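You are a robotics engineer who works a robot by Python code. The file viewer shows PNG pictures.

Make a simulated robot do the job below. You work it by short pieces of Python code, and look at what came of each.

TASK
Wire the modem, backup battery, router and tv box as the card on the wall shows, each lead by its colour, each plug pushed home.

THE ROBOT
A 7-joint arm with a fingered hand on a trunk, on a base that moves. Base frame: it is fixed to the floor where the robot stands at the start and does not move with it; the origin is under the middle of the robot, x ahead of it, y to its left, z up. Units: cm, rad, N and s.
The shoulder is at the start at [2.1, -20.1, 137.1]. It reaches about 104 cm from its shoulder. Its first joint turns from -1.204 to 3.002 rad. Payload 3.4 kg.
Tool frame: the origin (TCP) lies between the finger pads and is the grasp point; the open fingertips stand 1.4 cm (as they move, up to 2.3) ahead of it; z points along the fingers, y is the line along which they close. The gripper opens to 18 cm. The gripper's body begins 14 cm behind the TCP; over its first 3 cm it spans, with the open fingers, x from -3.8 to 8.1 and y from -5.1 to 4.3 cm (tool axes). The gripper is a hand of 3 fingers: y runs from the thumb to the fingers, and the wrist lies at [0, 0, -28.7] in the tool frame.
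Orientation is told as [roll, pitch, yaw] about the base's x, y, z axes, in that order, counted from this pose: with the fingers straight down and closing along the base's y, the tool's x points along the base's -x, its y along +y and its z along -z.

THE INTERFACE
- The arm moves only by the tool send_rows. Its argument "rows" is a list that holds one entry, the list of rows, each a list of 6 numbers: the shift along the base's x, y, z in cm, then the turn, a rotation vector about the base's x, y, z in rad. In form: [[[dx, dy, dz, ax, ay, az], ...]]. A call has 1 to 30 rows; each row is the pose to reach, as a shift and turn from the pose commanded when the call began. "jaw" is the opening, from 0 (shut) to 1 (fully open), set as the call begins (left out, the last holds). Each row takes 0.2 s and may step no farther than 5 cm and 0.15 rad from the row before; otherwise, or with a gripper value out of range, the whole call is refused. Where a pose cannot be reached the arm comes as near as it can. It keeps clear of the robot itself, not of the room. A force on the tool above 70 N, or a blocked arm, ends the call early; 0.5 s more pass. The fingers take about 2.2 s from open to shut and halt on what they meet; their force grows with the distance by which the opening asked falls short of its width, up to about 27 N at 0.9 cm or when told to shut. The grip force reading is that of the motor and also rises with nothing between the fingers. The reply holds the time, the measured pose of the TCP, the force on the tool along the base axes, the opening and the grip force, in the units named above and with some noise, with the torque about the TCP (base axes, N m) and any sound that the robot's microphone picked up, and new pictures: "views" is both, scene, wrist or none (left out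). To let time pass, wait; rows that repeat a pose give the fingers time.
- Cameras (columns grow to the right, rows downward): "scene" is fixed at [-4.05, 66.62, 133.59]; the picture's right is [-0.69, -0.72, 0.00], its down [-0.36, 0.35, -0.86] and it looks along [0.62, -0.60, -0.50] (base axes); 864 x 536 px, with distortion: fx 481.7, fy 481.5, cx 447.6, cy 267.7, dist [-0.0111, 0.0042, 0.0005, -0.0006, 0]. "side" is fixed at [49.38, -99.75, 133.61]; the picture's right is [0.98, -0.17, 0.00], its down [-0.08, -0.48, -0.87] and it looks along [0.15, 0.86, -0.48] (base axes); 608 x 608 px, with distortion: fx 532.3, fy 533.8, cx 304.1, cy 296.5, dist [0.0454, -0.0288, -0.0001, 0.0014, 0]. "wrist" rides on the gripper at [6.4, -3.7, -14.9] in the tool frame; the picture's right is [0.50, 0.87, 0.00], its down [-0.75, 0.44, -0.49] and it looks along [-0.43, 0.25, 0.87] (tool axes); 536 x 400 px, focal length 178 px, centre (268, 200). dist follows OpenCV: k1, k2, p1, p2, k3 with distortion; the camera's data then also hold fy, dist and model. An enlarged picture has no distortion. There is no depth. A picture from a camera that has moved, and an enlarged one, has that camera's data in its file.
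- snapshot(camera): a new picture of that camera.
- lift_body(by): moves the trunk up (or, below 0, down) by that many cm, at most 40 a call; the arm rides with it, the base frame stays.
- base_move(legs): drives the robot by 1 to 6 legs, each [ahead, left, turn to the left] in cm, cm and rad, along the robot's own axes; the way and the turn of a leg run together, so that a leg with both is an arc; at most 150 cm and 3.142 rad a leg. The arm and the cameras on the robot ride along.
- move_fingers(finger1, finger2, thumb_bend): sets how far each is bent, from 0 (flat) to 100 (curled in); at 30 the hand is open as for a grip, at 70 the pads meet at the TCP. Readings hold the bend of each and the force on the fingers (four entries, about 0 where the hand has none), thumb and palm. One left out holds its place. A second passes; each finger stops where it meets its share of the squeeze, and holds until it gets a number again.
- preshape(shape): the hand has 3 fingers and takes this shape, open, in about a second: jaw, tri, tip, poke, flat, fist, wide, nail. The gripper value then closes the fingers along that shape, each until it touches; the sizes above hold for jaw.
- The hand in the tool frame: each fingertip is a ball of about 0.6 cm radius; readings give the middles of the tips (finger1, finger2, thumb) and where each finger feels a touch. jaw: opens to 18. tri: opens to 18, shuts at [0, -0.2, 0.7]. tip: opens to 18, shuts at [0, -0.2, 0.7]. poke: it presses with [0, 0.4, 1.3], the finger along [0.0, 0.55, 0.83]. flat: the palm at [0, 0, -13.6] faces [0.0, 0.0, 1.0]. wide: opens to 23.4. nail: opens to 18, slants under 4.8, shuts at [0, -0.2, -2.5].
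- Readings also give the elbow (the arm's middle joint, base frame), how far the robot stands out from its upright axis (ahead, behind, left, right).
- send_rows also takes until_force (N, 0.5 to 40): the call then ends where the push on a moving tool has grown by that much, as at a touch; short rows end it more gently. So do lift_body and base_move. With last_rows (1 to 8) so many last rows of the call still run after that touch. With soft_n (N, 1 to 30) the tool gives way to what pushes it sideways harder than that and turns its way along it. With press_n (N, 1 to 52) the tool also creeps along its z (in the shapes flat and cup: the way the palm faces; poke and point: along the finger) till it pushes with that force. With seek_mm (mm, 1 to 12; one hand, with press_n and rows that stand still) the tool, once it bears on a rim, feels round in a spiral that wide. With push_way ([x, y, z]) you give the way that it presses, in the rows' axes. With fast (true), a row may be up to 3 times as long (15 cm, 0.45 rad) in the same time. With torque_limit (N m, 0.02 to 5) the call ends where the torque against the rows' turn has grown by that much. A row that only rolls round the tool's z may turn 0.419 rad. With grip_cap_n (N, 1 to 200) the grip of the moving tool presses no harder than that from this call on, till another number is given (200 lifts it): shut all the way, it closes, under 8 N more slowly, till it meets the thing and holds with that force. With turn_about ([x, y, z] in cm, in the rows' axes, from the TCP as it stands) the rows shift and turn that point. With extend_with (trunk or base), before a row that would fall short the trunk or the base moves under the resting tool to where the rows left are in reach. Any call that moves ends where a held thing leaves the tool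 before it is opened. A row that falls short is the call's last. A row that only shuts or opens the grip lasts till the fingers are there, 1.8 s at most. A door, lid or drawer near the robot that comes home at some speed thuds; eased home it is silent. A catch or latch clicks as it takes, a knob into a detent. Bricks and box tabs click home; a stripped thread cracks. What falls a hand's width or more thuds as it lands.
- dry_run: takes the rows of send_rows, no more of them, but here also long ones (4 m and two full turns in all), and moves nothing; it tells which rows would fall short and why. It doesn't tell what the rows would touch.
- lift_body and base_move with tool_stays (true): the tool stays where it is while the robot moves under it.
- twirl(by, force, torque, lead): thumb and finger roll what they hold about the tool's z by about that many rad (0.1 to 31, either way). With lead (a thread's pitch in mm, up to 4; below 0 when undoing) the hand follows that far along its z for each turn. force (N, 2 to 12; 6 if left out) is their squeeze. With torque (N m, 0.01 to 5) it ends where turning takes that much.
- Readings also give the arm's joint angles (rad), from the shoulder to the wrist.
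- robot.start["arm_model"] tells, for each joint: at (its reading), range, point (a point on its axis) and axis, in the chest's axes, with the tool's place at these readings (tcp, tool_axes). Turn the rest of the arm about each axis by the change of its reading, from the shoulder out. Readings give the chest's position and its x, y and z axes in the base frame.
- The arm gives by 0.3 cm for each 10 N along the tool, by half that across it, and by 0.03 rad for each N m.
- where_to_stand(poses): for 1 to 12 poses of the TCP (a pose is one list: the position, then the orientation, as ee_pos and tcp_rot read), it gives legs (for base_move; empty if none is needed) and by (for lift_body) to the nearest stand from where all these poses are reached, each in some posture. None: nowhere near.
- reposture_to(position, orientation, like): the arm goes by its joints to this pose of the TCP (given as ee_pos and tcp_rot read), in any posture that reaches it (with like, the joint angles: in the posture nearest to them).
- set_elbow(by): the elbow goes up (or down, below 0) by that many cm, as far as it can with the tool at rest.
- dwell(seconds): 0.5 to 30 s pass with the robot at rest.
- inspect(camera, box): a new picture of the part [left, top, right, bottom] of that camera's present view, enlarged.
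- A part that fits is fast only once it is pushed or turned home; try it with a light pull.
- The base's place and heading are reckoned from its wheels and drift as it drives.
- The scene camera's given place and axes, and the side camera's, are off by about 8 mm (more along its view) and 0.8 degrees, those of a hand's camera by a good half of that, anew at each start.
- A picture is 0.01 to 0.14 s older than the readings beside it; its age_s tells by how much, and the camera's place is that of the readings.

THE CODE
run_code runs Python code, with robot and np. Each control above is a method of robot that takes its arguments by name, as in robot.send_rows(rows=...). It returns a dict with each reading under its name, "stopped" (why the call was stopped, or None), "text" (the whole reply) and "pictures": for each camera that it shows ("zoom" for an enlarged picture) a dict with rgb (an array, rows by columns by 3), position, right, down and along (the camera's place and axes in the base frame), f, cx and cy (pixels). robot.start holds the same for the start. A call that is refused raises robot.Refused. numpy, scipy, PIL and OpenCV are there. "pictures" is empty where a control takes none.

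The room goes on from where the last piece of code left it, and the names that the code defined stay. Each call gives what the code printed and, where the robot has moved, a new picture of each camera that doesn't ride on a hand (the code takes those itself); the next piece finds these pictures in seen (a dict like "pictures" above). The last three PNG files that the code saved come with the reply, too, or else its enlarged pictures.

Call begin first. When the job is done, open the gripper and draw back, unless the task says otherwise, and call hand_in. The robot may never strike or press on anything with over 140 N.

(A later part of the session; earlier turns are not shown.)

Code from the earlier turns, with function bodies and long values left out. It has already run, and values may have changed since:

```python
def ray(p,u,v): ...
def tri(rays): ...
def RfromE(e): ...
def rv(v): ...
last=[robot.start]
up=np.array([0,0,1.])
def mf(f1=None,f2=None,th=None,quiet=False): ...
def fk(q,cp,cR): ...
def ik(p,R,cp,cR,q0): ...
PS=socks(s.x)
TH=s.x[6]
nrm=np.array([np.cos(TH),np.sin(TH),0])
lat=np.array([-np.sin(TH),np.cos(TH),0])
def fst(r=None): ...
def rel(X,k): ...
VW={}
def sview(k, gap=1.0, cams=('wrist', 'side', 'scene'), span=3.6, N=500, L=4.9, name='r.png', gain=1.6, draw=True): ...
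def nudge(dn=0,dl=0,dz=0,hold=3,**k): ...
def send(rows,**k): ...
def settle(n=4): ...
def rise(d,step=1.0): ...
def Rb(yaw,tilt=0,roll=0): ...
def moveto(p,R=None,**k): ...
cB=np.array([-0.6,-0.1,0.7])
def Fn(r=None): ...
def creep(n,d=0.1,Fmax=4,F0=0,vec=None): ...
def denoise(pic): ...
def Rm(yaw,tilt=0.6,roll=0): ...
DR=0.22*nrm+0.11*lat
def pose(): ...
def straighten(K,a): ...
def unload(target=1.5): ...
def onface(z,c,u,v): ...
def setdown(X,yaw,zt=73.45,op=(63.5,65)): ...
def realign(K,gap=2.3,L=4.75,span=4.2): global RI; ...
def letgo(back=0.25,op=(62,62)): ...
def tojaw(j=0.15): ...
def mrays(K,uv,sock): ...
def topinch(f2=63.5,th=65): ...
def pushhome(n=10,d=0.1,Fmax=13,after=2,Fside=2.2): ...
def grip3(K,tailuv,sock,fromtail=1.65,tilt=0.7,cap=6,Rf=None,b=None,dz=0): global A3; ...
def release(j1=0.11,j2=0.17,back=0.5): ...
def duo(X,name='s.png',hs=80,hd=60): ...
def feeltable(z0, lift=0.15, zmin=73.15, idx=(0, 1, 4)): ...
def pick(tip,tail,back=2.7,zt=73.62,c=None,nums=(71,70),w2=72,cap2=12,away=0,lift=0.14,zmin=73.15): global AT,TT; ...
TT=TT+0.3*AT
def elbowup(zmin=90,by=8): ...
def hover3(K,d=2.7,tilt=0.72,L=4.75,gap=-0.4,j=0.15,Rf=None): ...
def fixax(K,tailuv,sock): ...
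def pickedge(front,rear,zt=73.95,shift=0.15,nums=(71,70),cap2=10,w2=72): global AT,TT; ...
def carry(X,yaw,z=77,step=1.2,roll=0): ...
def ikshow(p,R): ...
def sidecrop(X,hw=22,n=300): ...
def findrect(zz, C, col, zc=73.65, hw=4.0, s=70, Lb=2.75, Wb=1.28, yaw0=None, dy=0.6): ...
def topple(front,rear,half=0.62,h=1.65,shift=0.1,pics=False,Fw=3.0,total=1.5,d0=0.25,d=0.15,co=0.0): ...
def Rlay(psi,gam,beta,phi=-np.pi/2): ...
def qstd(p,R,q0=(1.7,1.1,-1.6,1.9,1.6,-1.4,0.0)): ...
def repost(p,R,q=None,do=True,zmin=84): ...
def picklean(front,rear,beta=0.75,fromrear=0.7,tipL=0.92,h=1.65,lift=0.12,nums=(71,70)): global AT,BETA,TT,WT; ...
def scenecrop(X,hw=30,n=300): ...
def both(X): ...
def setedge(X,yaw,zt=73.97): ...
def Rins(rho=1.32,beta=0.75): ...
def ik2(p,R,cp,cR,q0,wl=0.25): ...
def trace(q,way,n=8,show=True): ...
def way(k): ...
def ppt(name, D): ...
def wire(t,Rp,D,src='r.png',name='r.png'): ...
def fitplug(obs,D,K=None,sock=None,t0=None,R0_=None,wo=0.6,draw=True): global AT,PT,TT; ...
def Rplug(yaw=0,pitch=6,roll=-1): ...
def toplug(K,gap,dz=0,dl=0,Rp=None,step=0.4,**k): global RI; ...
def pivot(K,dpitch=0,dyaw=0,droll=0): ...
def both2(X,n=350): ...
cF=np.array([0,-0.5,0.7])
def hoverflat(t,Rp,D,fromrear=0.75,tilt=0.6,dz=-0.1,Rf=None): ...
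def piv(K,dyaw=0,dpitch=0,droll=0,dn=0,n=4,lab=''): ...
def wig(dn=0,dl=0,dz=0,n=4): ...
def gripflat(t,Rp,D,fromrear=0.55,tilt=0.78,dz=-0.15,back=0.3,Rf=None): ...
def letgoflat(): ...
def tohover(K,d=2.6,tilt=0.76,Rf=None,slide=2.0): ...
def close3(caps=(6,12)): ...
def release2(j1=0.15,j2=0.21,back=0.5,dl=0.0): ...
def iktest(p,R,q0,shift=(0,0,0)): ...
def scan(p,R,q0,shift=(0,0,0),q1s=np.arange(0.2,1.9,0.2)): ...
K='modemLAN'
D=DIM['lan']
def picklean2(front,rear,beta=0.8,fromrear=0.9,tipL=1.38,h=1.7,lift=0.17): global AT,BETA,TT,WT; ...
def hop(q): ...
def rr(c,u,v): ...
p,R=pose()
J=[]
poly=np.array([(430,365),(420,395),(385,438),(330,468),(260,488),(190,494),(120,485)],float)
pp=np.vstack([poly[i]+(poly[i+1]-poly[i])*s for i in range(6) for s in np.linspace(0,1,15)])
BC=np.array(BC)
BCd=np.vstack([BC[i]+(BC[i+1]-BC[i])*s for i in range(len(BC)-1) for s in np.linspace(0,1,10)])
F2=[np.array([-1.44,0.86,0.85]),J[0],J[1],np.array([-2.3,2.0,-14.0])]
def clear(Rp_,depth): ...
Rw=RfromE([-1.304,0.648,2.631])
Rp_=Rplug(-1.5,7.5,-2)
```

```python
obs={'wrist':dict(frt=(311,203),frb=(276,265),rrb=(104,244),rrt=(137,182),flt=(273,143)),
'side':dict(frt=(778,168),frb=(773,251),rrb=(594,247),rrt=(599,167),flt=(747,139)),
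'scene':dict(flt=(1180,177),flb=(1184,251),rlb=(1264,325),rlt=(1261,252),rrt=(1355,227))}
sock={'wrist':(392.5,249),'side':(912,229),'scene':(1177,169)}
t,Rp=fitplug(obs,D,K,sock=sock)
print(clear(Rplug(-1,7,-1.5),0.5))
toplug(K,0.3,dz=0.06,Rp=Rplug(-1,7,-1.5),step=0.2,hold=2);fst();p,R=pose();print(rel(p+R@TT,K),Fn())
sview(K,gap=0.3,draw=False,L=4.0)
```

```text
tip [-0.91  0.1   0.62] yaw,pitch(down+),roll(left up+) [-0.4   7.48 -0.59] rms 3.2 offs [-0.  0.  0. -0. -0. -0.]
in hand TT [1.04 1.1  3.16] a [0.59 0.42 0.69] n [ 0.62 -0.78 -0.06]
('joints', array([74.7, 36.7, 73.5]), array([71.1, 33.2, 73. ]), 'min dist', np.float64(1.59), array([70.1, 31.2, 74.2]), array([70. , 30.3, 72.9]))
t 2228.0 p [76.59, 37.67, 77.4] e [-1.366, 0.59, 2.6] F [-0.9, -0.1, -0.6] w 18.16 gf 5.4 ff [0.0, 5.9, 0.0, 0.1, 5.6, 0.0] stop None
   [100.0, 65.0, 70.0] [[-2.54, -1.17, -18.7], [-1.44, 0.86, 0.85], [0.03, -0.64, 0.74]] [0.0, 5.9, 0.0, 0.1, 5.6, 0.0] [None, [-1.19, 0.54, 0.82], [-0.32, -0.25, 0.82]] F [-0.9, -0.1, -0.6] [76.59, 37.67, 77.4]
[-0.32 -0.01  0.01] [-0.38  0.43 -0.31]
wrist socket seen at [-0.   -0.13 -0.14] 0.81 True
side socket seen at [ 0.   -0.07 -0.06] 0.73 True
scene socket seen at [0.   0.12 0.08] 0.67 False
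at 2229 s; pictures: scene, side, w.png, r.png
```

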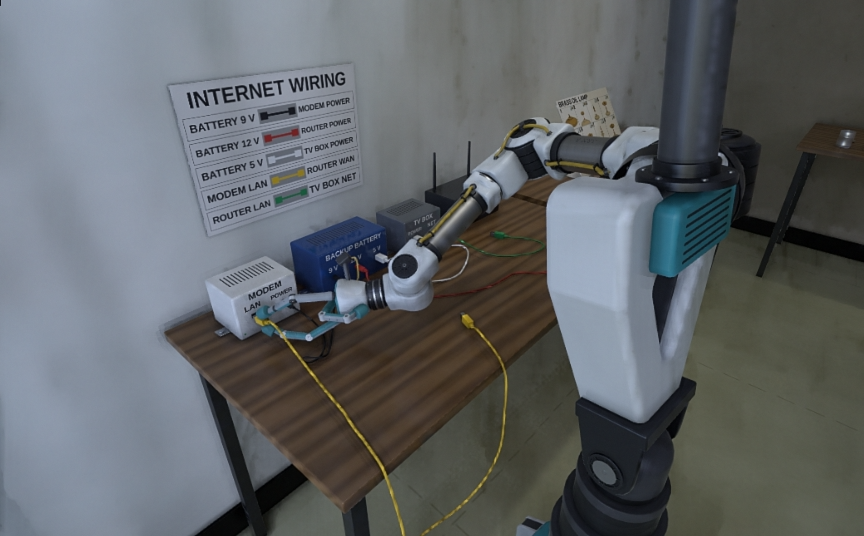

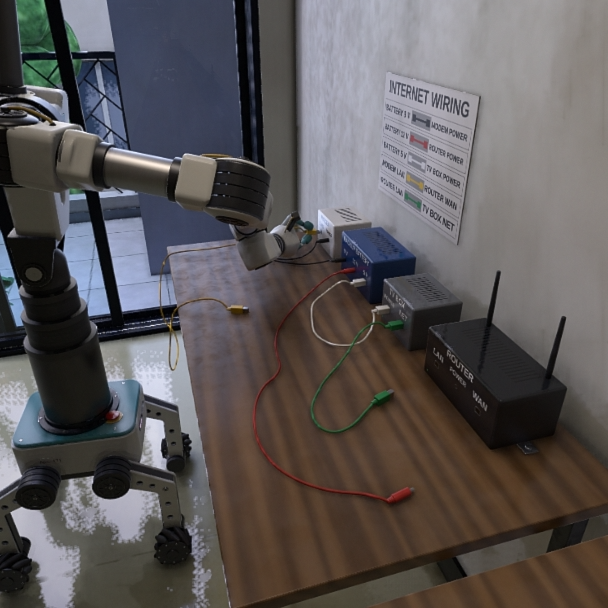

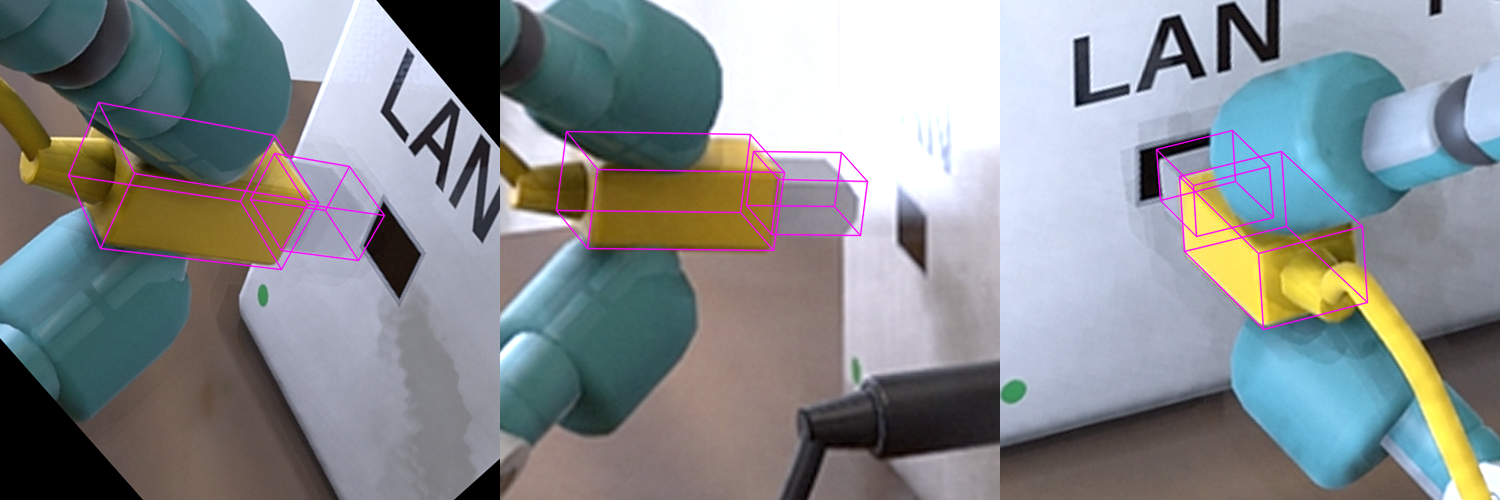

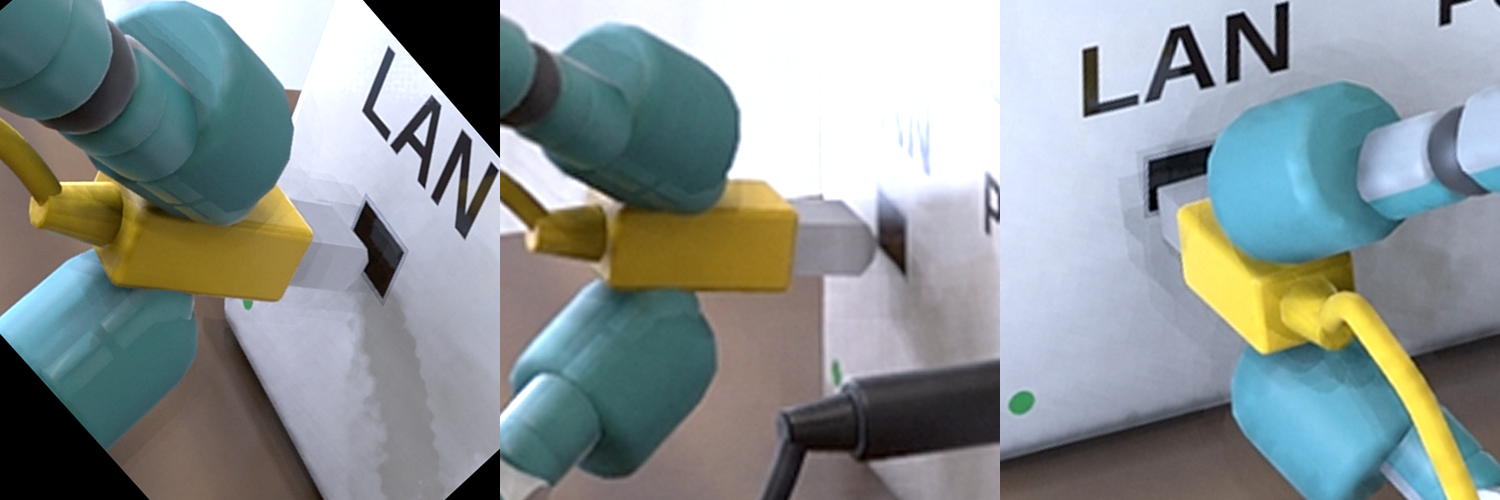

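```python
obs={'wrist':dict(frt=(313,238),frb=(279,301),rrb=(113,286),rrt=(145,221),flt=(276,184)),
'side':dict(frt=(796,210),frb=(792,292),rrb=(610,289),rrt=(615,209),flt=(765,180)),
'scene':dict(flt=(1178,207),flb=(1182,282),rlb=(1263,354),rlt=(1260,282),rrt=(1353,255))}
sock={'wrist':(376,248.5),'side':(892,232),'scene':(1186,179)}
t,Rp=fitplug(obs,D,K,sock=sock,draw=False);e=rel(t,K)
nudge(0,-e[1],-e[2]+0.04)
creep(12,0.1,Fmax=3.2)
sview(K,gap=-0.4,draw=False,L=4.0)
```

```text
tip [-0.37  0.04 -0.03] yaw,pitch(down+),roll(left up+) [-0.3   7.46 -1.88] rms 3.1 offs [-0.  0.  0. -0.  0.  0.]
in hand TT [0.96 1.09 3.16] a [0.59 0.42 0.69] n [ 0.62 -0.78 -0.06]
t 2229.8 p [76.54, 37.74, 77.59] e [-1.366, 0.59, 2.601] F [-0.4, -0.6, -0.8] w 18.16 gf 5.5 ff [0.0, 6.0, 0.0, 0.1, 5.4, 0.0] stop None
0.1 F [-0.05  0.53 -0.31] [[-1.44, 0.86, 0.85], [0.03, -0.64, 0.74]] [0.1, 5.9, 5.4]  
0.2 F [-0.07  0.26 -0.72] [[-1.44, 0.86, 0.85], [0.03, -0.64, 0.74]] [0.1, 5.8, 5.5]  
0.3 F [-0.26  0.02 -0.21] [[-1.44, 0.86, 0.85], [0.03, -0.64, 0.74]] [0.0, 5.9, 5.5]  
0.4 F [-0.4  -0.24  0.1 ] [[-1.44, 0.86, 0.85], [0.03, -0.64, 0.74]] [0.1, 5.8, 5.6]  
0.5 F [-0.06 -0.01 -0.49] [[-1.44, 0.86, 0.85], [0.03, -0.64, 0.74]] [0.0, 5.9, 5.4]  
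0.6 F [-0.78  0.2  -0.37] [[-1.44, 0.86, 0.85], [0.03, -0.64, 0.74]] [0.1, 5.7, 5.7]  
0.7 F [-1.47 -0.06 -0.07] [[-1.44, 0.86, 0.85], [0.03, -0.64, 0.74]] [0.0, 5.9, 5.8]  
0.8 F [-2.42  0.    0.2 ] [[-1.5, 0.81, 0.76], [0.03, -0.64, 0.74]] [0.0, 5.9, 5.7]  
0.9 F [-3.35 -0.15  0.45] [[-1.5, 0.81, 0.76], [0.03, -0.64, 0.74]] [0.0, 5.8, 5.8]  
wrist socket seen at [-0.    0.58 -0.65] 0.33 False
side socket seen at [ 0.   -0.6  -0.15] 0.56 False
scene socket seen at [0.   0.16 0.54] 0.46 False
at 2237 s; pictures: scene, side, r.png
```

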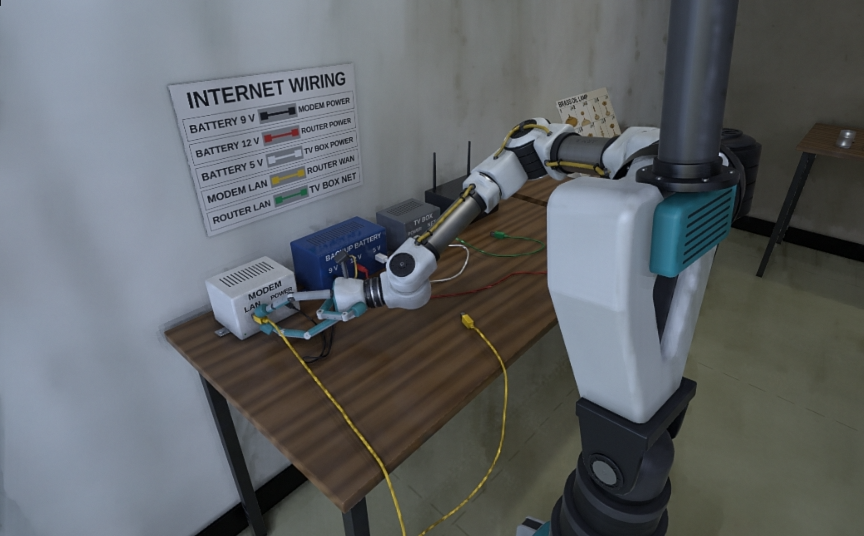

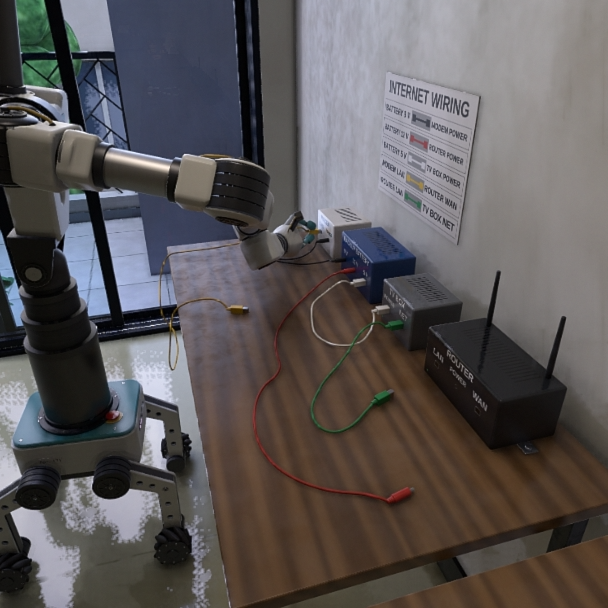

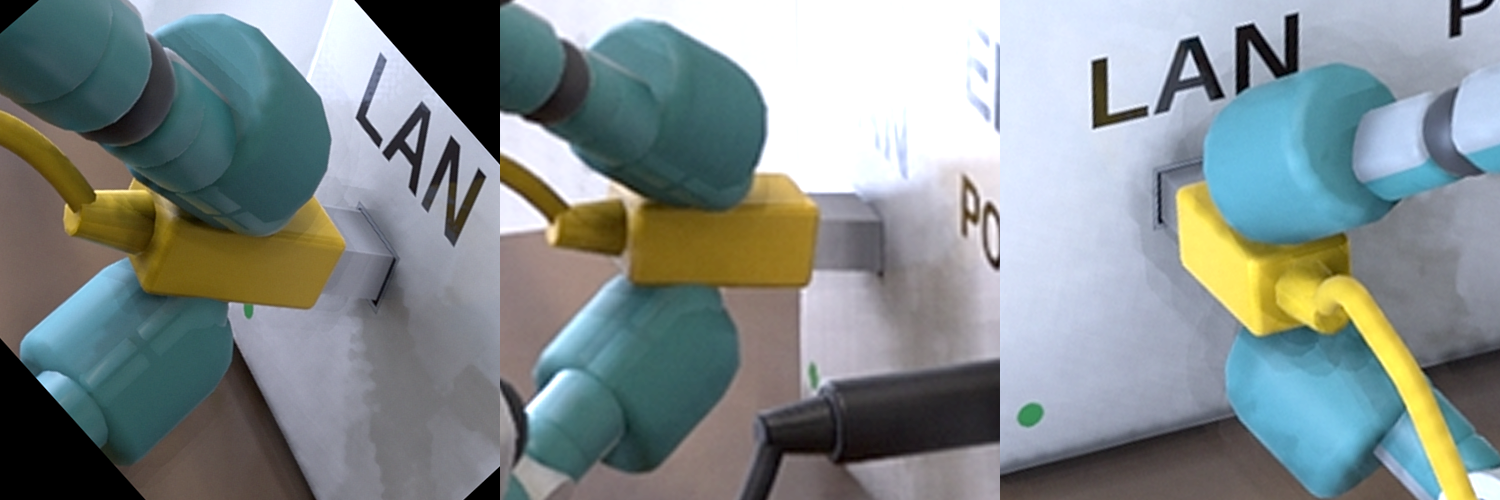

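```python
wig(0,0,-0.1);wig(0,0,-0.1);wig(0.05,0,-0.08);fst()
creep(6,0.08,Fmax=5.0)
p,R=pose();print([(p+R@x)[2].round(2) for x in F2])
sview(K,gap=-0.4,draw=False,L=4.0)
```

```text
(0, 0, -0.1) [-2.29 -0.37  0.19] [0.0, 5.3, 5.0]  
(0, 0, -0.1) [-2.32 -0.45  0.66] [0.0, 5.7, 5.9]  
(0.05, 0, -0.08) [-2.83 -0.51  0.96] [0.0, 5.4, 6.2]  
   [100.0, 65.0, 69.0] [[-2.54, -1.17, -18.7], [-1.47, 0.79, 0.82], [-0.02, -0.69, 0.72]] [0.0, 5.4, 0.0, 0.1, 6.2, 0.0] [None, [-1.27, 0.51, 0.64], [-0.21, -0.34, 0.8]] F [-2.3, -0.6, 0.3] [77.36, 37.79, 77.28]
0.08 F [-2.79 -0.64  0.9 ] [[-1.47, 0.79, 0.82], [-0.02, -0.69, 0.72]] [0.0, 5.5, 6.1]  
0.16 F [-3.88 -0.75  0.98] [[-1.47, 0.79, 0.82], [-0.02, -0.69, 0.72]] [0.0, 5.5, 6.3]  
0.24 F [-4.89 -0.64  1.17] [[-1.47, 0.79, 0.82], [-0.02, -0.69, 0.72]] [0.1, 5.4, 6.2]  
[np.float64(75.64), np.float64(73.35), np.float64(72.81), np.float64(76.76)]
wrist socket seen at [ 0.   -0.48  0.63] 0.28 False
side socket seen at [ 0.   -0.6  -0.17] 0.54 False
scene socket seen at [0.   0.44 0.09] 0.42 False
at 2243 s; pictures: scene, side, r.png
```

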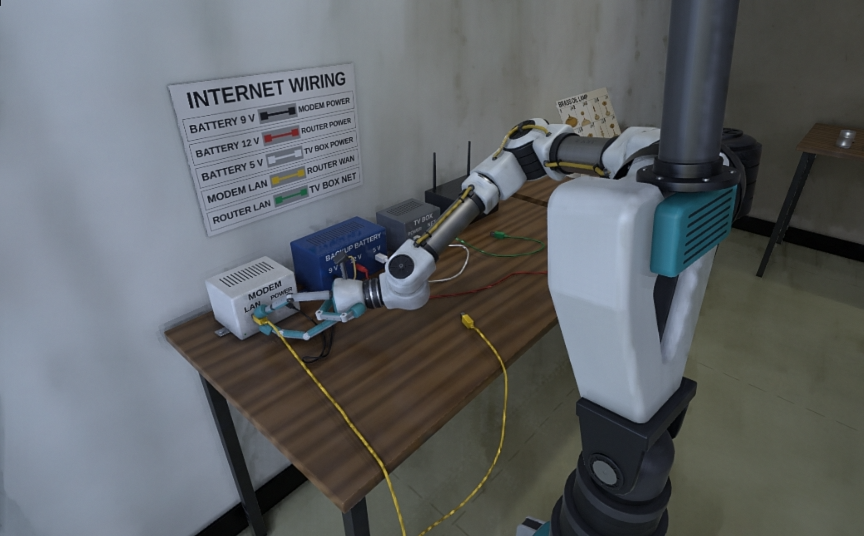

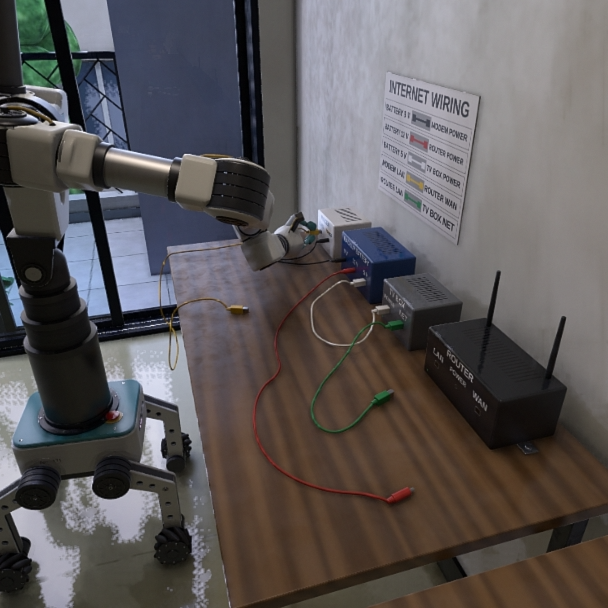

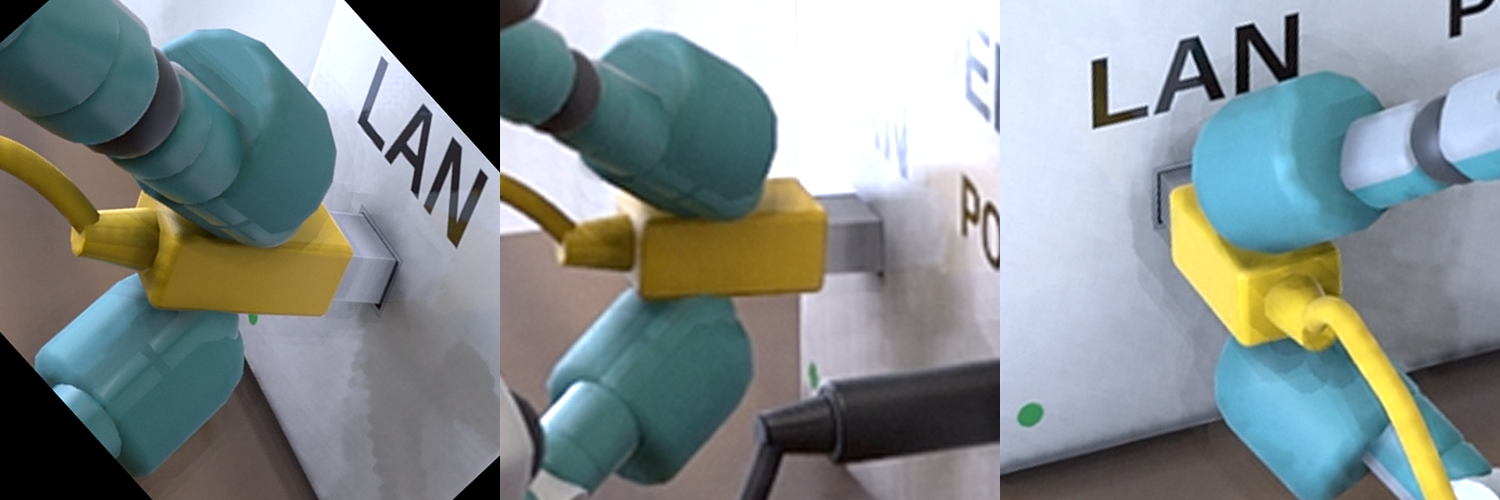

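```python
wig(0,-0.1,0);wig(0,-0.08,0)
p,R=pose();w=np.radians(2)*lat;C=p+R@cB;dp=C+rv(w)@(p-C)-p-0.08*up
send([list(map(float,np.r_[dp,w]*0.5))]+[list(map(float,np.r_[dp,w]))]*3);print(Fn())
wig(0,0,-0.08)
creep(5,0.08,Fmax=5.0)
p,R=pose();print([(p+R@x)[2].round(2) for x in F2])
sview(K,gap=-0.4,draw=False,L=4.0)
```

```text
(0, -0.1, 0) [-4.58 -0.11  1.15] [0.1, 5.4, 6.2]  
(0, -0.08, 0) [-4.38 -0.58  1.27] [0.1, 5.3, 6.3]  
[-3.39 -0.17  1.13]
(0, 0, -0.08) [-3.36 -0.45  1.02] [0.0, 5.3, 6.5]  
0.08 F [-3.03 -0.83  0.99] [[-1.43, 0.92, 0.85], [-0.07, -0.81, 0.67]] [0.0, 5.3, 6.2]  
0.16 F [-3.58 -0.94  1.48] [[-1.43, 0.92, 0.85], [-0.07, -0.81, 0.67]] [0.1, 5.5, 6.5]  
0.24 F [-4.14 -0.51  0.79] [[-1.48, 0.81, 0.82], [0.0, -0.82, 0.78]] [0.0, 5.7, 6.6]  
0.32 F [-4.7  -0.5   1.79] [[-1.38, 0.89, 0.82], [0.0, -0.82, 0.78]] [0.0, 5.8, 7.3]  
[np.float64(75.49), np.float64(73.28), np.float64(72.88), np.float64(76.97)]
wrist socket seen at [-0.   -0.45  0.69] 0.24 False
side socket seen at [-0.   -0.26 -0.25] 0.49 False
scene socket seen at [0.   0.45 0.08] 0.37 False
at 2250 s; pictures: scene, side, r.png
```

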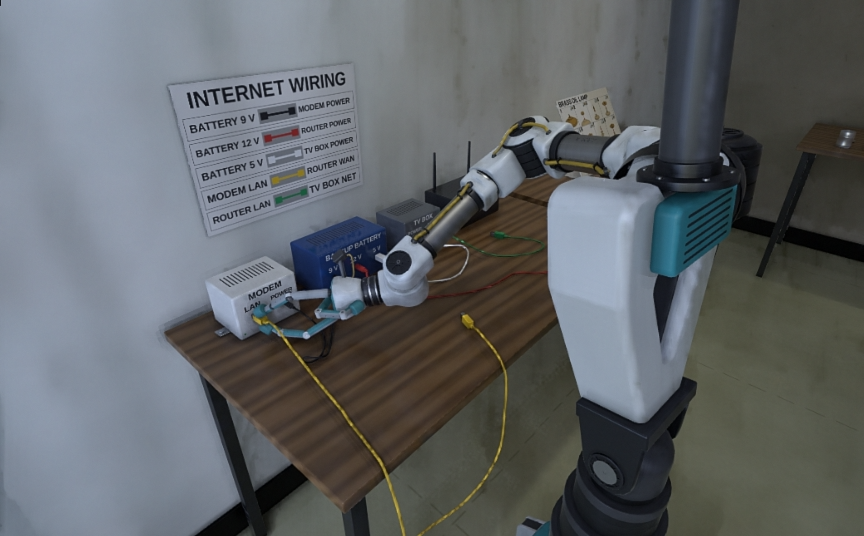

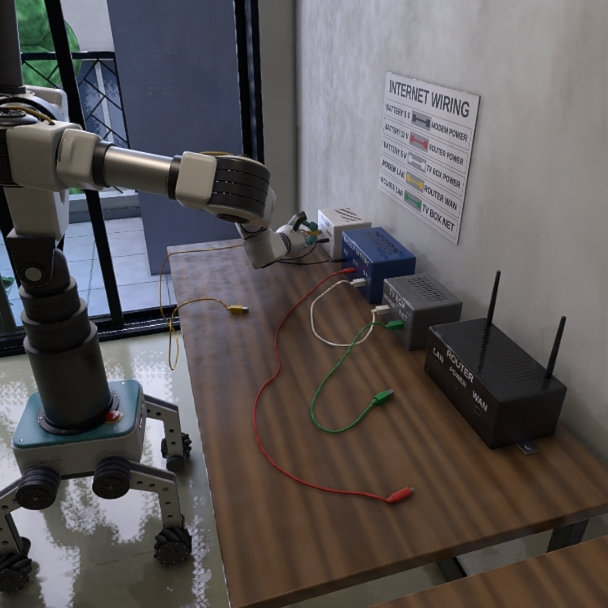

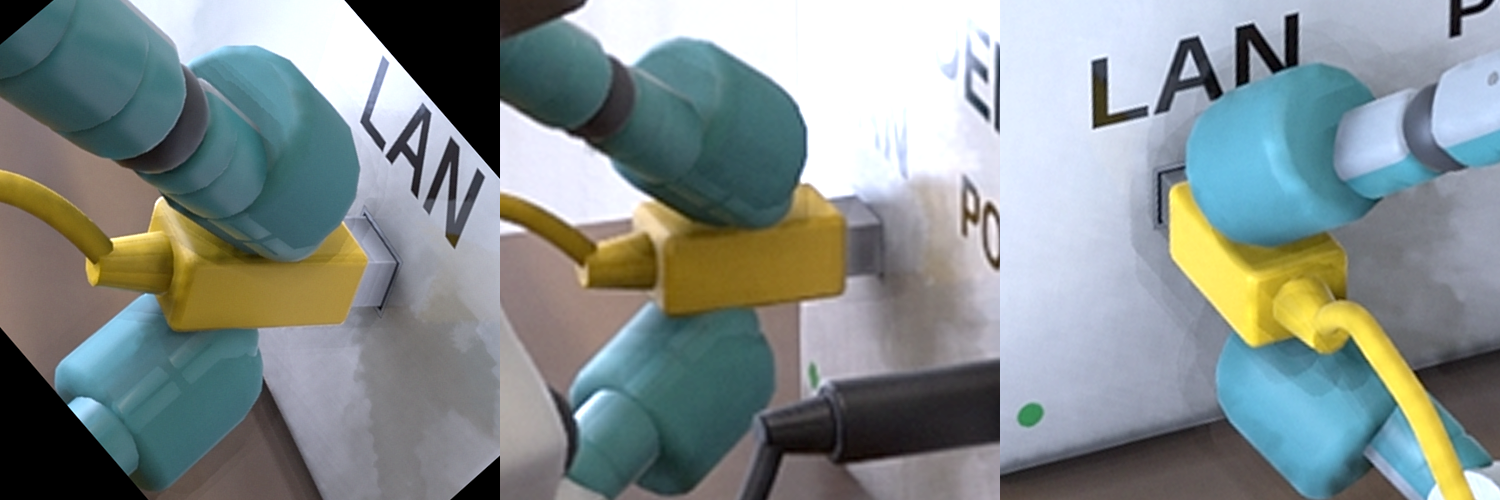

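```python
unload(-1.0);wig(0,0,0.1);send([[0]*6]*2,grip_cap_n=6)
def tipup(deg):
    p,R=pose();z=R[:,2].copy();z[2]=0;z/=np.linalg.norm(z);ax=np.cross(up,z);C=p+R@cB;Rc=rv(np.radians(deg)*ax)
    moveto(C+Rc@(p-C),Rc@R,step=0.2,astep=0.03);p,R=pose();print([(p+R@x)[2].round(2) for x in F2]);return z
b=last[0]['bend'];mf(None,b[1]+0.3,68.3);mf(None,64.5,67)
zh=tipup(4);fst()
mf(None,63.5,66)
zh=tipup(5);fst()
moveto(pose()[0]-1.5*lat-0.8*nrm+[0,0,0.1],None,step=0.4);fst()
moveto(pose()[0]-1.0*lat-0.8*nrm+[0,0,0.7],None,step=0.4);fst()
duo(pose()[0]-3*pose()[1][:,2],hs=60,hd=50)
```

```text
backed 0.3 [-0.72  0.19  1.46] None
(0, 0, 0.1) [-0.23  0.25  0.4 ] [0.0, 6.0, 6.2]  
[100.0, 65.0, 68.0] [[-2.73, -1.33, -18.63], [-1.52, 0.98, 0.81], [0.05, -1.06, 0.77]] [0.0, 0.4, 0.0, 0.0, 0.0, 0.1] 18.12 0.1 None
[100.0, 64.0, 67.0] [[-2.73, -1.33, -18.63], [-1.72, 1.03, 0.7], [-0.04, -1.28, 0.77]] [0.0, 0.0, 0.0, 0.1, 0.1, 0.0] 18.12 0.0 None
t 2256.5 p [77.73, 37.74, 77.16] e [-1.261, 0.555, 2.654] F [-0.3, 0.0, 0.1] w 18.12 gf 0.0 ff [0.0, 0.0, 0.0, 0.1, 0.0, 0.0] stop None
[np.float64(75.61), np.float64(73.6), np.float64(73.53), np.float64(78.08)]
   [100.0, 64.0, 67.0] [[-2.73, -1.33, -18.63], [-1.72, 1.03, 0.7], [-0.04, -1.28, 0.77]] [0.0, 0.0, 0.0, 0.1, 0.0, 0.0] None F [-0.3, 0.0, 0.1] [77.73, 37.74, 77.16]
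[100.0, 63.0, 67.0] [[-2.73, -1.33, -18.63], [-1.91, 0.97, 0.63], [0.01, -1.48, 0.75]] [0.0, 0.0, 0.0, 0.1, 0.0, 0.0] 18.12 0.0 None
t 2258.5 p [77.95, 37.74, 77.38] e [-1.161, 0.536, 2.705] F [-1.1, 0.4, 0.2] w 18.12 gf 0.1 ff [0.0, 0.0, 0.0, 0.0, 0.0, 0.1] stop None
[np.float64(75.63), np.float64(73.91), np.float64(74.28), np.float64(79.38)]
   [100.0, 63.0, 67.0] [[-2.73, -1.33, -18.63], [-1.91, 0.97, 0.63], [0.01, -1.48, 0.75]] [0.0, 0.0, 0.0, 0.0, 0.0, 0.1] None F [-1.1, 0.4, 0.2] [77.95, 37.74, 77.38]
t 2259.9 p [77.18, 36.1, 77.4] e [-1.159, 0.536, 2.705] F [1.3, -0.5, 0.1] w 18.12 gf 0.1 ff [0.0, 0.0, 0.1, 0.0, 0.0, 0.1] stop None
   [100.0, 63.0, 67.0] [[-2.73, -1.33, -18.63], [-1.91, 0.97, 0.63], [0.01, -1.48, 0.75]] [0.0, 0.0, 0.1, 0.0, 0.0, 0.1] None F [1.3, -0.5, 0.1] [77.18, 36.1, 77.4]
t 2261.3 p [76.64, 35.0, 78.31] e [-1.159, 0.536, 2.705] F [0.2, 0.2, -0.5] w 18.12 gf 0.0 ff [0.0, 0.0, 0.0, 0.1, 0.0, 0.0] stop None
   [100.0, 63.0, 67.0] [[-2.73, -1.33, -18.63], [-1.91, 0.97, 0.63], [0.01, -1.48, 0.75]] [0.0, 0.0, 0.0, 0.1, 0.0, 0.0] None F [0.2, 0.2, -0.5] [76.64, 35.0, 78.31]
at 2261 s; pictures: scene, side, s.png
```

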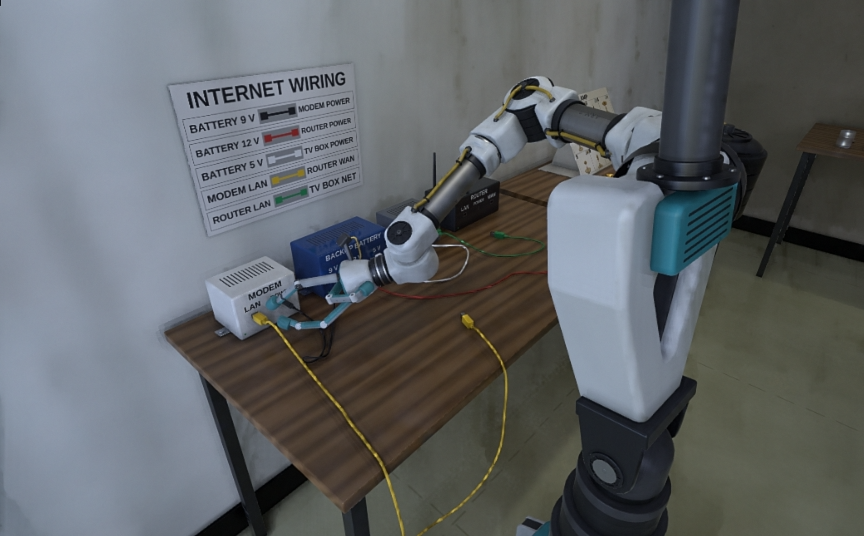

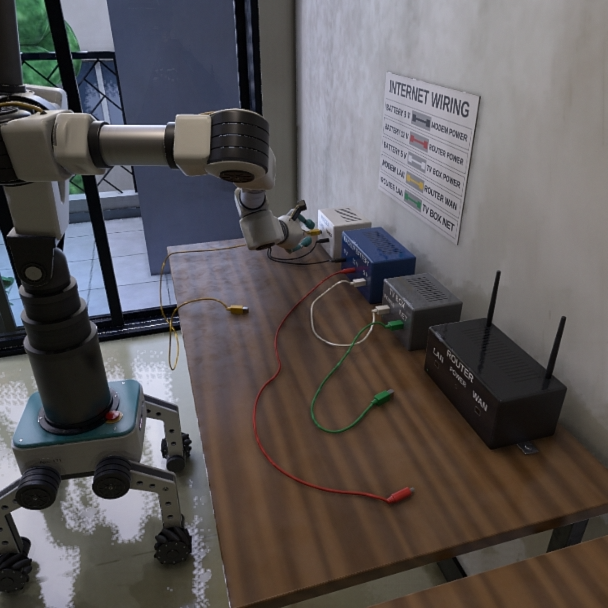

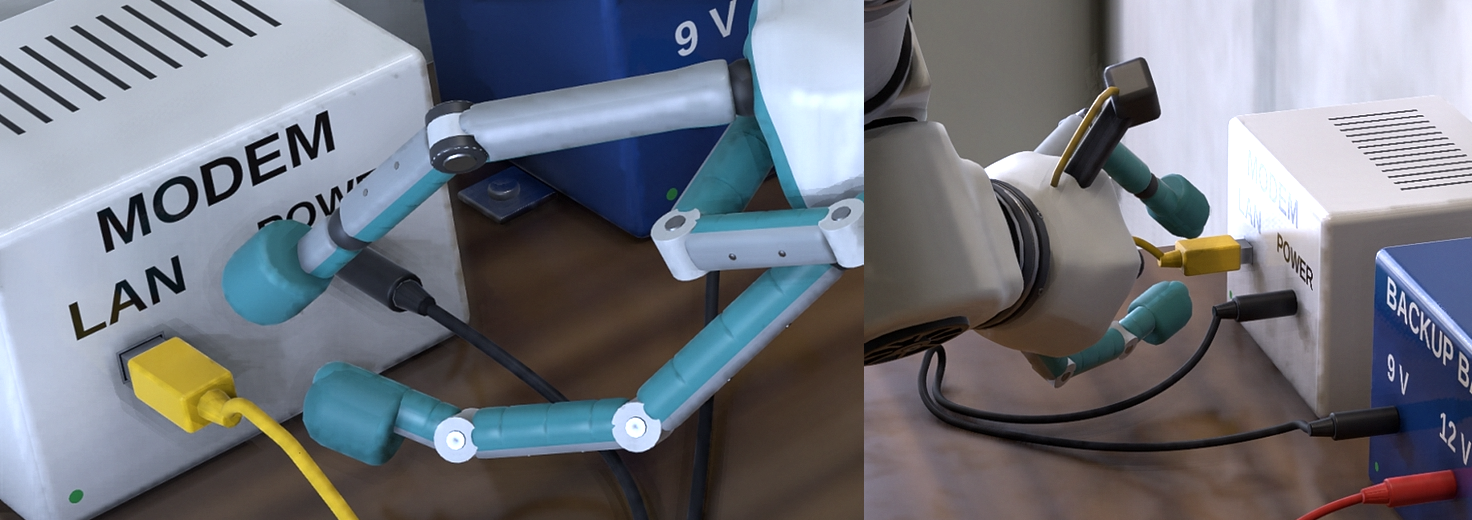

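```python
rise(4,step=0.8);moveto(pose()[0]+[0,0,5]-2*nrm,Rins(1.36,0.82),step=1.2,astep=0.06);print(last[0]['joint angles'],last[0]['elbow'])
r=last[0];cp=np.array(r['chest position']);cR=np.array(r['chest axes']).T;q0=np.array(r['joint angles'])
qa,e=ik(np.array([68,38,90.])+DR,Rb(1.0,0.8),cp,cR,np.array([1.7,0.43,-1.91,2.08,0.8,-0.71,2.0]));print(qa,e)
for s in np.linspace(0,1,6): print(fk(q0+(qa-q0)*s,cp,cR)[0])
trace(qa,[(np.array([68,38,90.]),Rm(TH,0.75)),(PS[K]-3*nrm+4*up,Rm(TH,0.77))])
```

```text
t 2264.5 p [74.57, 34.6, 87.15] e [-1.387, 0.638, 2.528] F [-0.5, -1.4, -0.5] w 18.12 gf 0.0 ff [0.0, 0.0, 0.0, 0.0, 0.1, 0.1] stop None
[1.838, 0.412, -2.129, 2.077, 2.723, 0.853, 1.456] [53.4, -14.63, 114.49]
[ 1.79  0.47 -1.82  2.16  0.81 -0.81  2.12] 4.8195987881005325e-06
[74.58 35.45 87.36]
[66.16 43.28 91.34]
[58.52 45.79 91.3 ]
[55.92 44.63 88.55]
[59.85 41.76 86.82]
[68.21 38.13 90.  ]
   [ 2.16 -0.04 -2.04  2.08  1.02 -1.29  0.61] 0.0 elbow [ 52.86   3.25 127.23]
   [ 1.74  0.01 -1.99  1.76  0.71 -1.33  0.36] 0.0 elbow [ 56.03   1.63 111.64]
at 2264 s; pictures: scene, side
```

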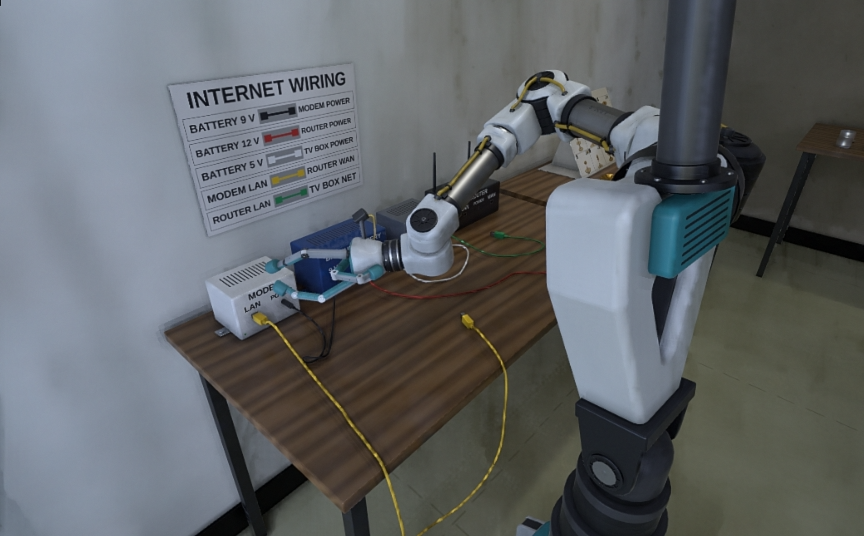

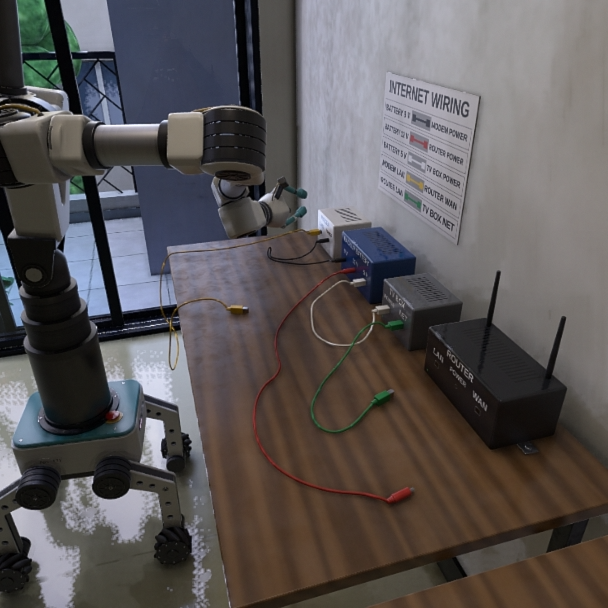

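```python
ok=hop(q0+(qa-q0)*0.33) and hop(q0+(qa-q0)*0.72) and hop(qa)
assert ok
moveto(np.array([69,38,88.]),Rm(TH,0.75),step=2,astep=0.1);print(last[0]['joint angles'],last[0]['elbow'])
tojaw(0.2)
R=Rm(TH,0.77);G=PS[K]-2.7*nrm
moveto(G-R@cF+[0,0,7]-4*nrm,R);settle(2);elbowup(95);moveto(G-R@cF+[0,0,3.4]-0.8*nrm,R,step=1);elbowup(95);print(last[0]['joint angles'],last[0]['elbow'])
sview(K,gap=-0.4,draw=False,L=4.0)
```

```text
t 2266.1 p [60.9, 45.42, 91.84] e [-1.33, 0.849, -3.037] F [0.7, 0.5, 0.2] w 18.12 gf 0.1 ff [0.0, 0.1, 0.0, 0.0, 0.0, 0.0] stop None
[1.798, 0.415, -1.997, 2.084, 2.142, 0.279, 1.62] [53.02, -14.47, 114.02]
   [100.0, 63.0, 67.0] [[-2.73, -1.33, -18.63], [-1.91, 0.97, 0.63], [0.01, -1.48, 0.75]] [0.0, 0.1, 0.0, 0.0, 0.0, 0.0] None F [0.7, 0.5, 0.2] [60.9, 45.42, 91.84]
t 2267.8 p [57.45, 42.95, 87.46] e [-0.28, 0.902, -1.855] F [0.5, 0.7, -0.2] w 18.12 gf 0.0 ff [0.0, 0.1, 0.0, 0.1, 0.1, 0.0] stop None
[1.84, 0.419, -1.946, 2.128, 1.328, -0.312, 1.976] [53.24, -14.64, 115.87]
   [100.0, 63.0, 67.0] [[-2.73, -1.33, -18.63], [-1.91, 0.97, 0.63], [0.01, -1.48, 0.75]] [0.0, 0.1, 0.0, 0.1, 0.1, 0.0] None F [0.5, 0.7, -0.2] [57.45, 42.95, 87.46]
t 2269.3 p [68.0, 38.07, 90.32] e [0.446, 0.686, -1.49] F [0.2, 0.6, 0.0] w 18.12 gf 0.0 ff [0.0, 0.1, 0.0, 0.0, 0.0, 0.0] stop None
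[1.745, 0.447, -1.763, 2.155, 0.831, -0.864, 2.086] [53.14, -15.53, 112.62]
   [100.0, 63.0, 67.0] [[-2.73, -1.33, -18.63], [-1.91, 0.97, 0.63], [0.01, -1.48, 0.75]] [0.0, 0.1, 0.0, 0.0, 0.0, 0.0] None F [0.2, 0.6, 0.0] [68.0, 38.07, 90.32]
t 2274.7 p [69.16, 38.2, 88.04] e [0.007, -0.746, 0.111] F [-0.5, 0.4, 0.4] w 18.12 gf 0.1 ff [0.0, 0.0, 0.1, 0.0, 0.1, 0.0] stop None
[2.217, -0.08, -2.098, 2.049, 1.028, -1.204, 0.635] [51.97, 4.01, 127.62]
   [62.0, 62.0, 62.0] [[2.09, 1.16, 0.69], [-2.07, 1.2, 0.77], [0.01, -2.38, 0.66]] [0.1, 0.0, 0.0, 0.0, 0.0, 0.1] None F [0.0, 0.4, -0.7] [69.15, 38.21, 88.03]
t 2280.3 p [72.76, 38.99, 84.18] e [-0.006, -0.772, 0.112] F [0.4, -0.6, -0.7] w 3.59 gf 0.0 ff [0.0, 0.1, 0.0, 0.1, 0.1, 0.0] stop None
t 2282.9 p [75.96, 39.11, 80.51] e [-0.005, -0.771, 0.113] F [0.5, -1.0, -0.1] w 3.59 gf 0.0 ff [0.1, 0.1, 0.1, 0.0, 0.0, 0.0] stop None
[2.019, -0.127, -2.21, 1.806, 0.874, -1.145, 0.583] [54.45, 5.89, 120.15]
wrist socket seen at [0.   0.28 0.33] 0.41 False
side socket seen at [ 0.   -0.25 -0.23] 0.54 False
scene socket seen at [-0.    0.04  0.46] 0.5 False
at 2283 s; pictures: scene, side, r.png
```

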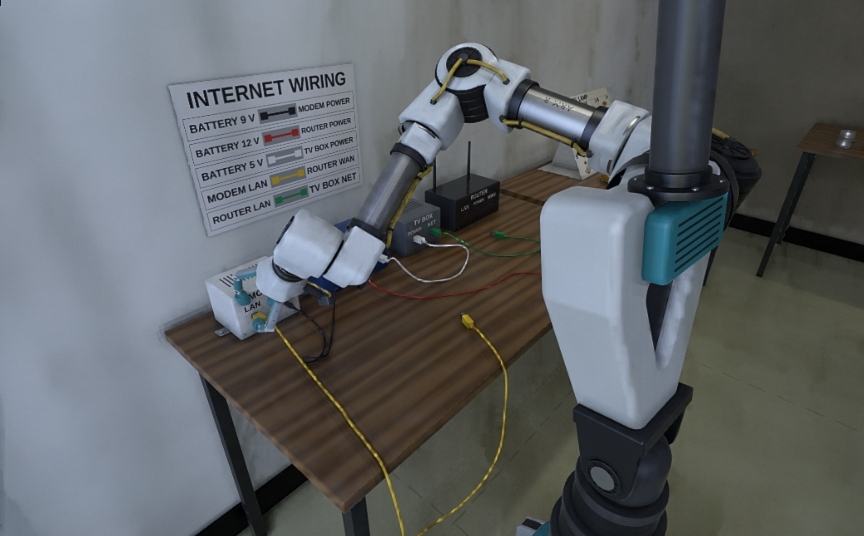

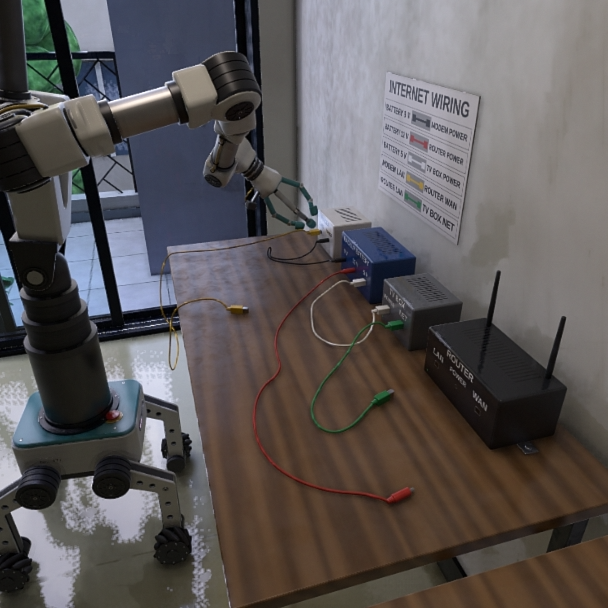

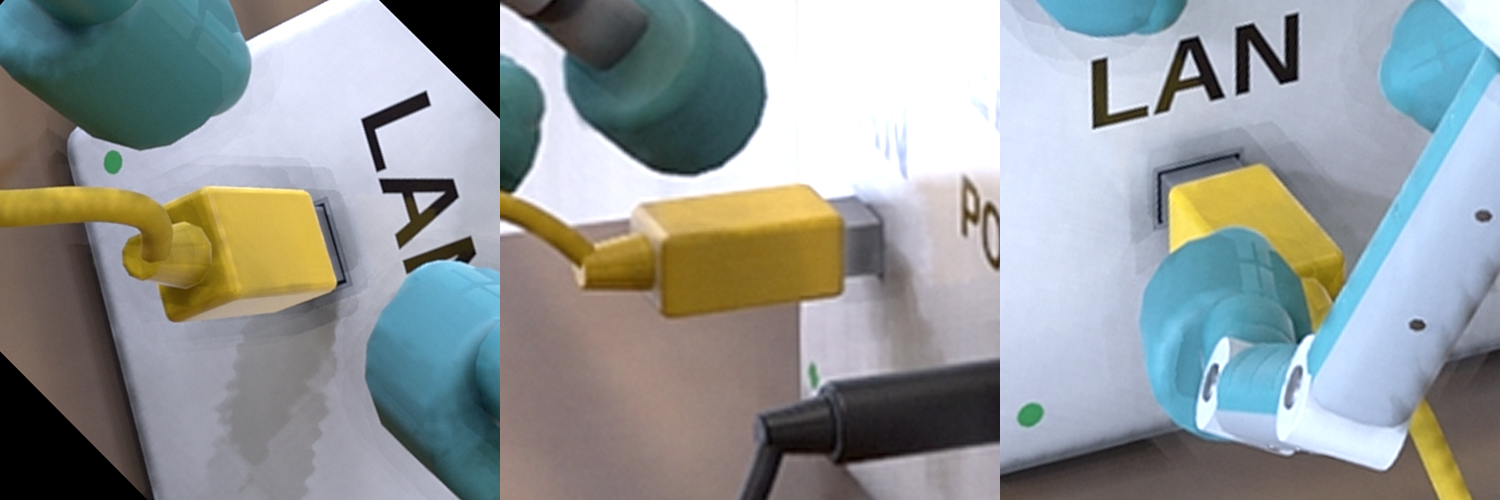

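```python
obs={'wrist':dict(rlt=(202,187),flt=(308,191),frt=(336,289),rrt=(236,298),rrb=(172,322)),
'side':dict(frt=(843,213),frb=(843,294),rrb=(665,317),rrt=(663,233),flt=(807,184),rlt=(635,206)),
'scene':dict(flt=(1169,190),frt=(1263,162),rrt=(1343,254))}
sock={'side':(868,234),'scene':(1198,189.5)}
t,Rp=fitplug(obs,D,K,sock=sock,t0=PS[K]+0.8*nrm)
G,R=gripflat(t,Rp,D,tilt=0.77,fromrear=0.65)
send([[0]*6]*4,jaw=0.16);fst()
moveto(G-R@cF,R,step=0.15,hold=1);fst()
sview(K,gap=-0.4,draw=False,L=4.0)
```

```text
tip [ 0.75 -0.02  0.02] yaw,pitch(down+),roll(left up+) [ 0.21 -0.17 -3.27] rms 2.2 offs [-2.  4. -0. -0. -0.  0.]
in hand TT [-0.71 -0.45  6.08] a [-0.72  0.01  0.69] n [-0.69  0.05 -0.72]
t 2284.2 p [76.14, 39.29, 79.61] e [-0.004, -0.772, 0.118] F [-0.9, 0.5, 0.5] w 3.59 gf 0.1 ff [0.1, 0.1, 0.0, 0.1, 0.1, 0.0] stop None
t 2286.2 p [76.35, 39.46, 77.03] e [0.007, -0.765, 0.106] F [0.4, 0.4, -0.2] w 3.59 gf 0.0 ff [0.0, 0.0, 0.1, 0.0, 0.0, 0.0] stop None
   [62.0, 62.0, 62.0] [[2.09, 1.16, 0.69], [-2.07, 1.2, 0.77], [0.01, -2.38, 0.66]] [0.0, 0.0, 0.1, 0.0, 0.0, 0.0] None F [0.4, 0.4, -0.2] [76.35, 39.46, 77.03]
   [64.0, 64.0, 64.0] [[1.71, 1.03, 0.71], [-1.81, 1.13, 0.77], [0.04, -2.03, 0.83]] [0.1, 0.0, 0.0, 0.0, 0.0, 0.0] None F [0.5, 0.5, 0.2] [76.37, 39.45, 77.06]
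t 2288.6 p [76.7, 39.41, 76.92] e [0.0, -0.769, 0.11] F [0.3, 0.2, -0.6] w 2.68 gf 0.0 ff [0.1, 0.1, 0.0, 0.0, 0.0, 0.0] stop None
   [64.0, 64.0, 64.0] [[1.71, 1.03, 0.71], [-1.81, 1.13, 0.77], [0.04, -2.03, 0.83]] [0.1, 0.1, 0.0, 0.0, 0.0, 0.0] None F [0.3, 0.2, -0.6] [76.7, 39.41, 76.92]
wrist socket seen at [ 0.   -0.6   0.21] 0.3 False
side socket seen at [ 0.   -0.6  -0.17] 0.41 False
scene socket seen at [ 0.   -0.05  0.59] 0.52 False
at 2289 s; pictures: scene, side, w.png, r.png
```

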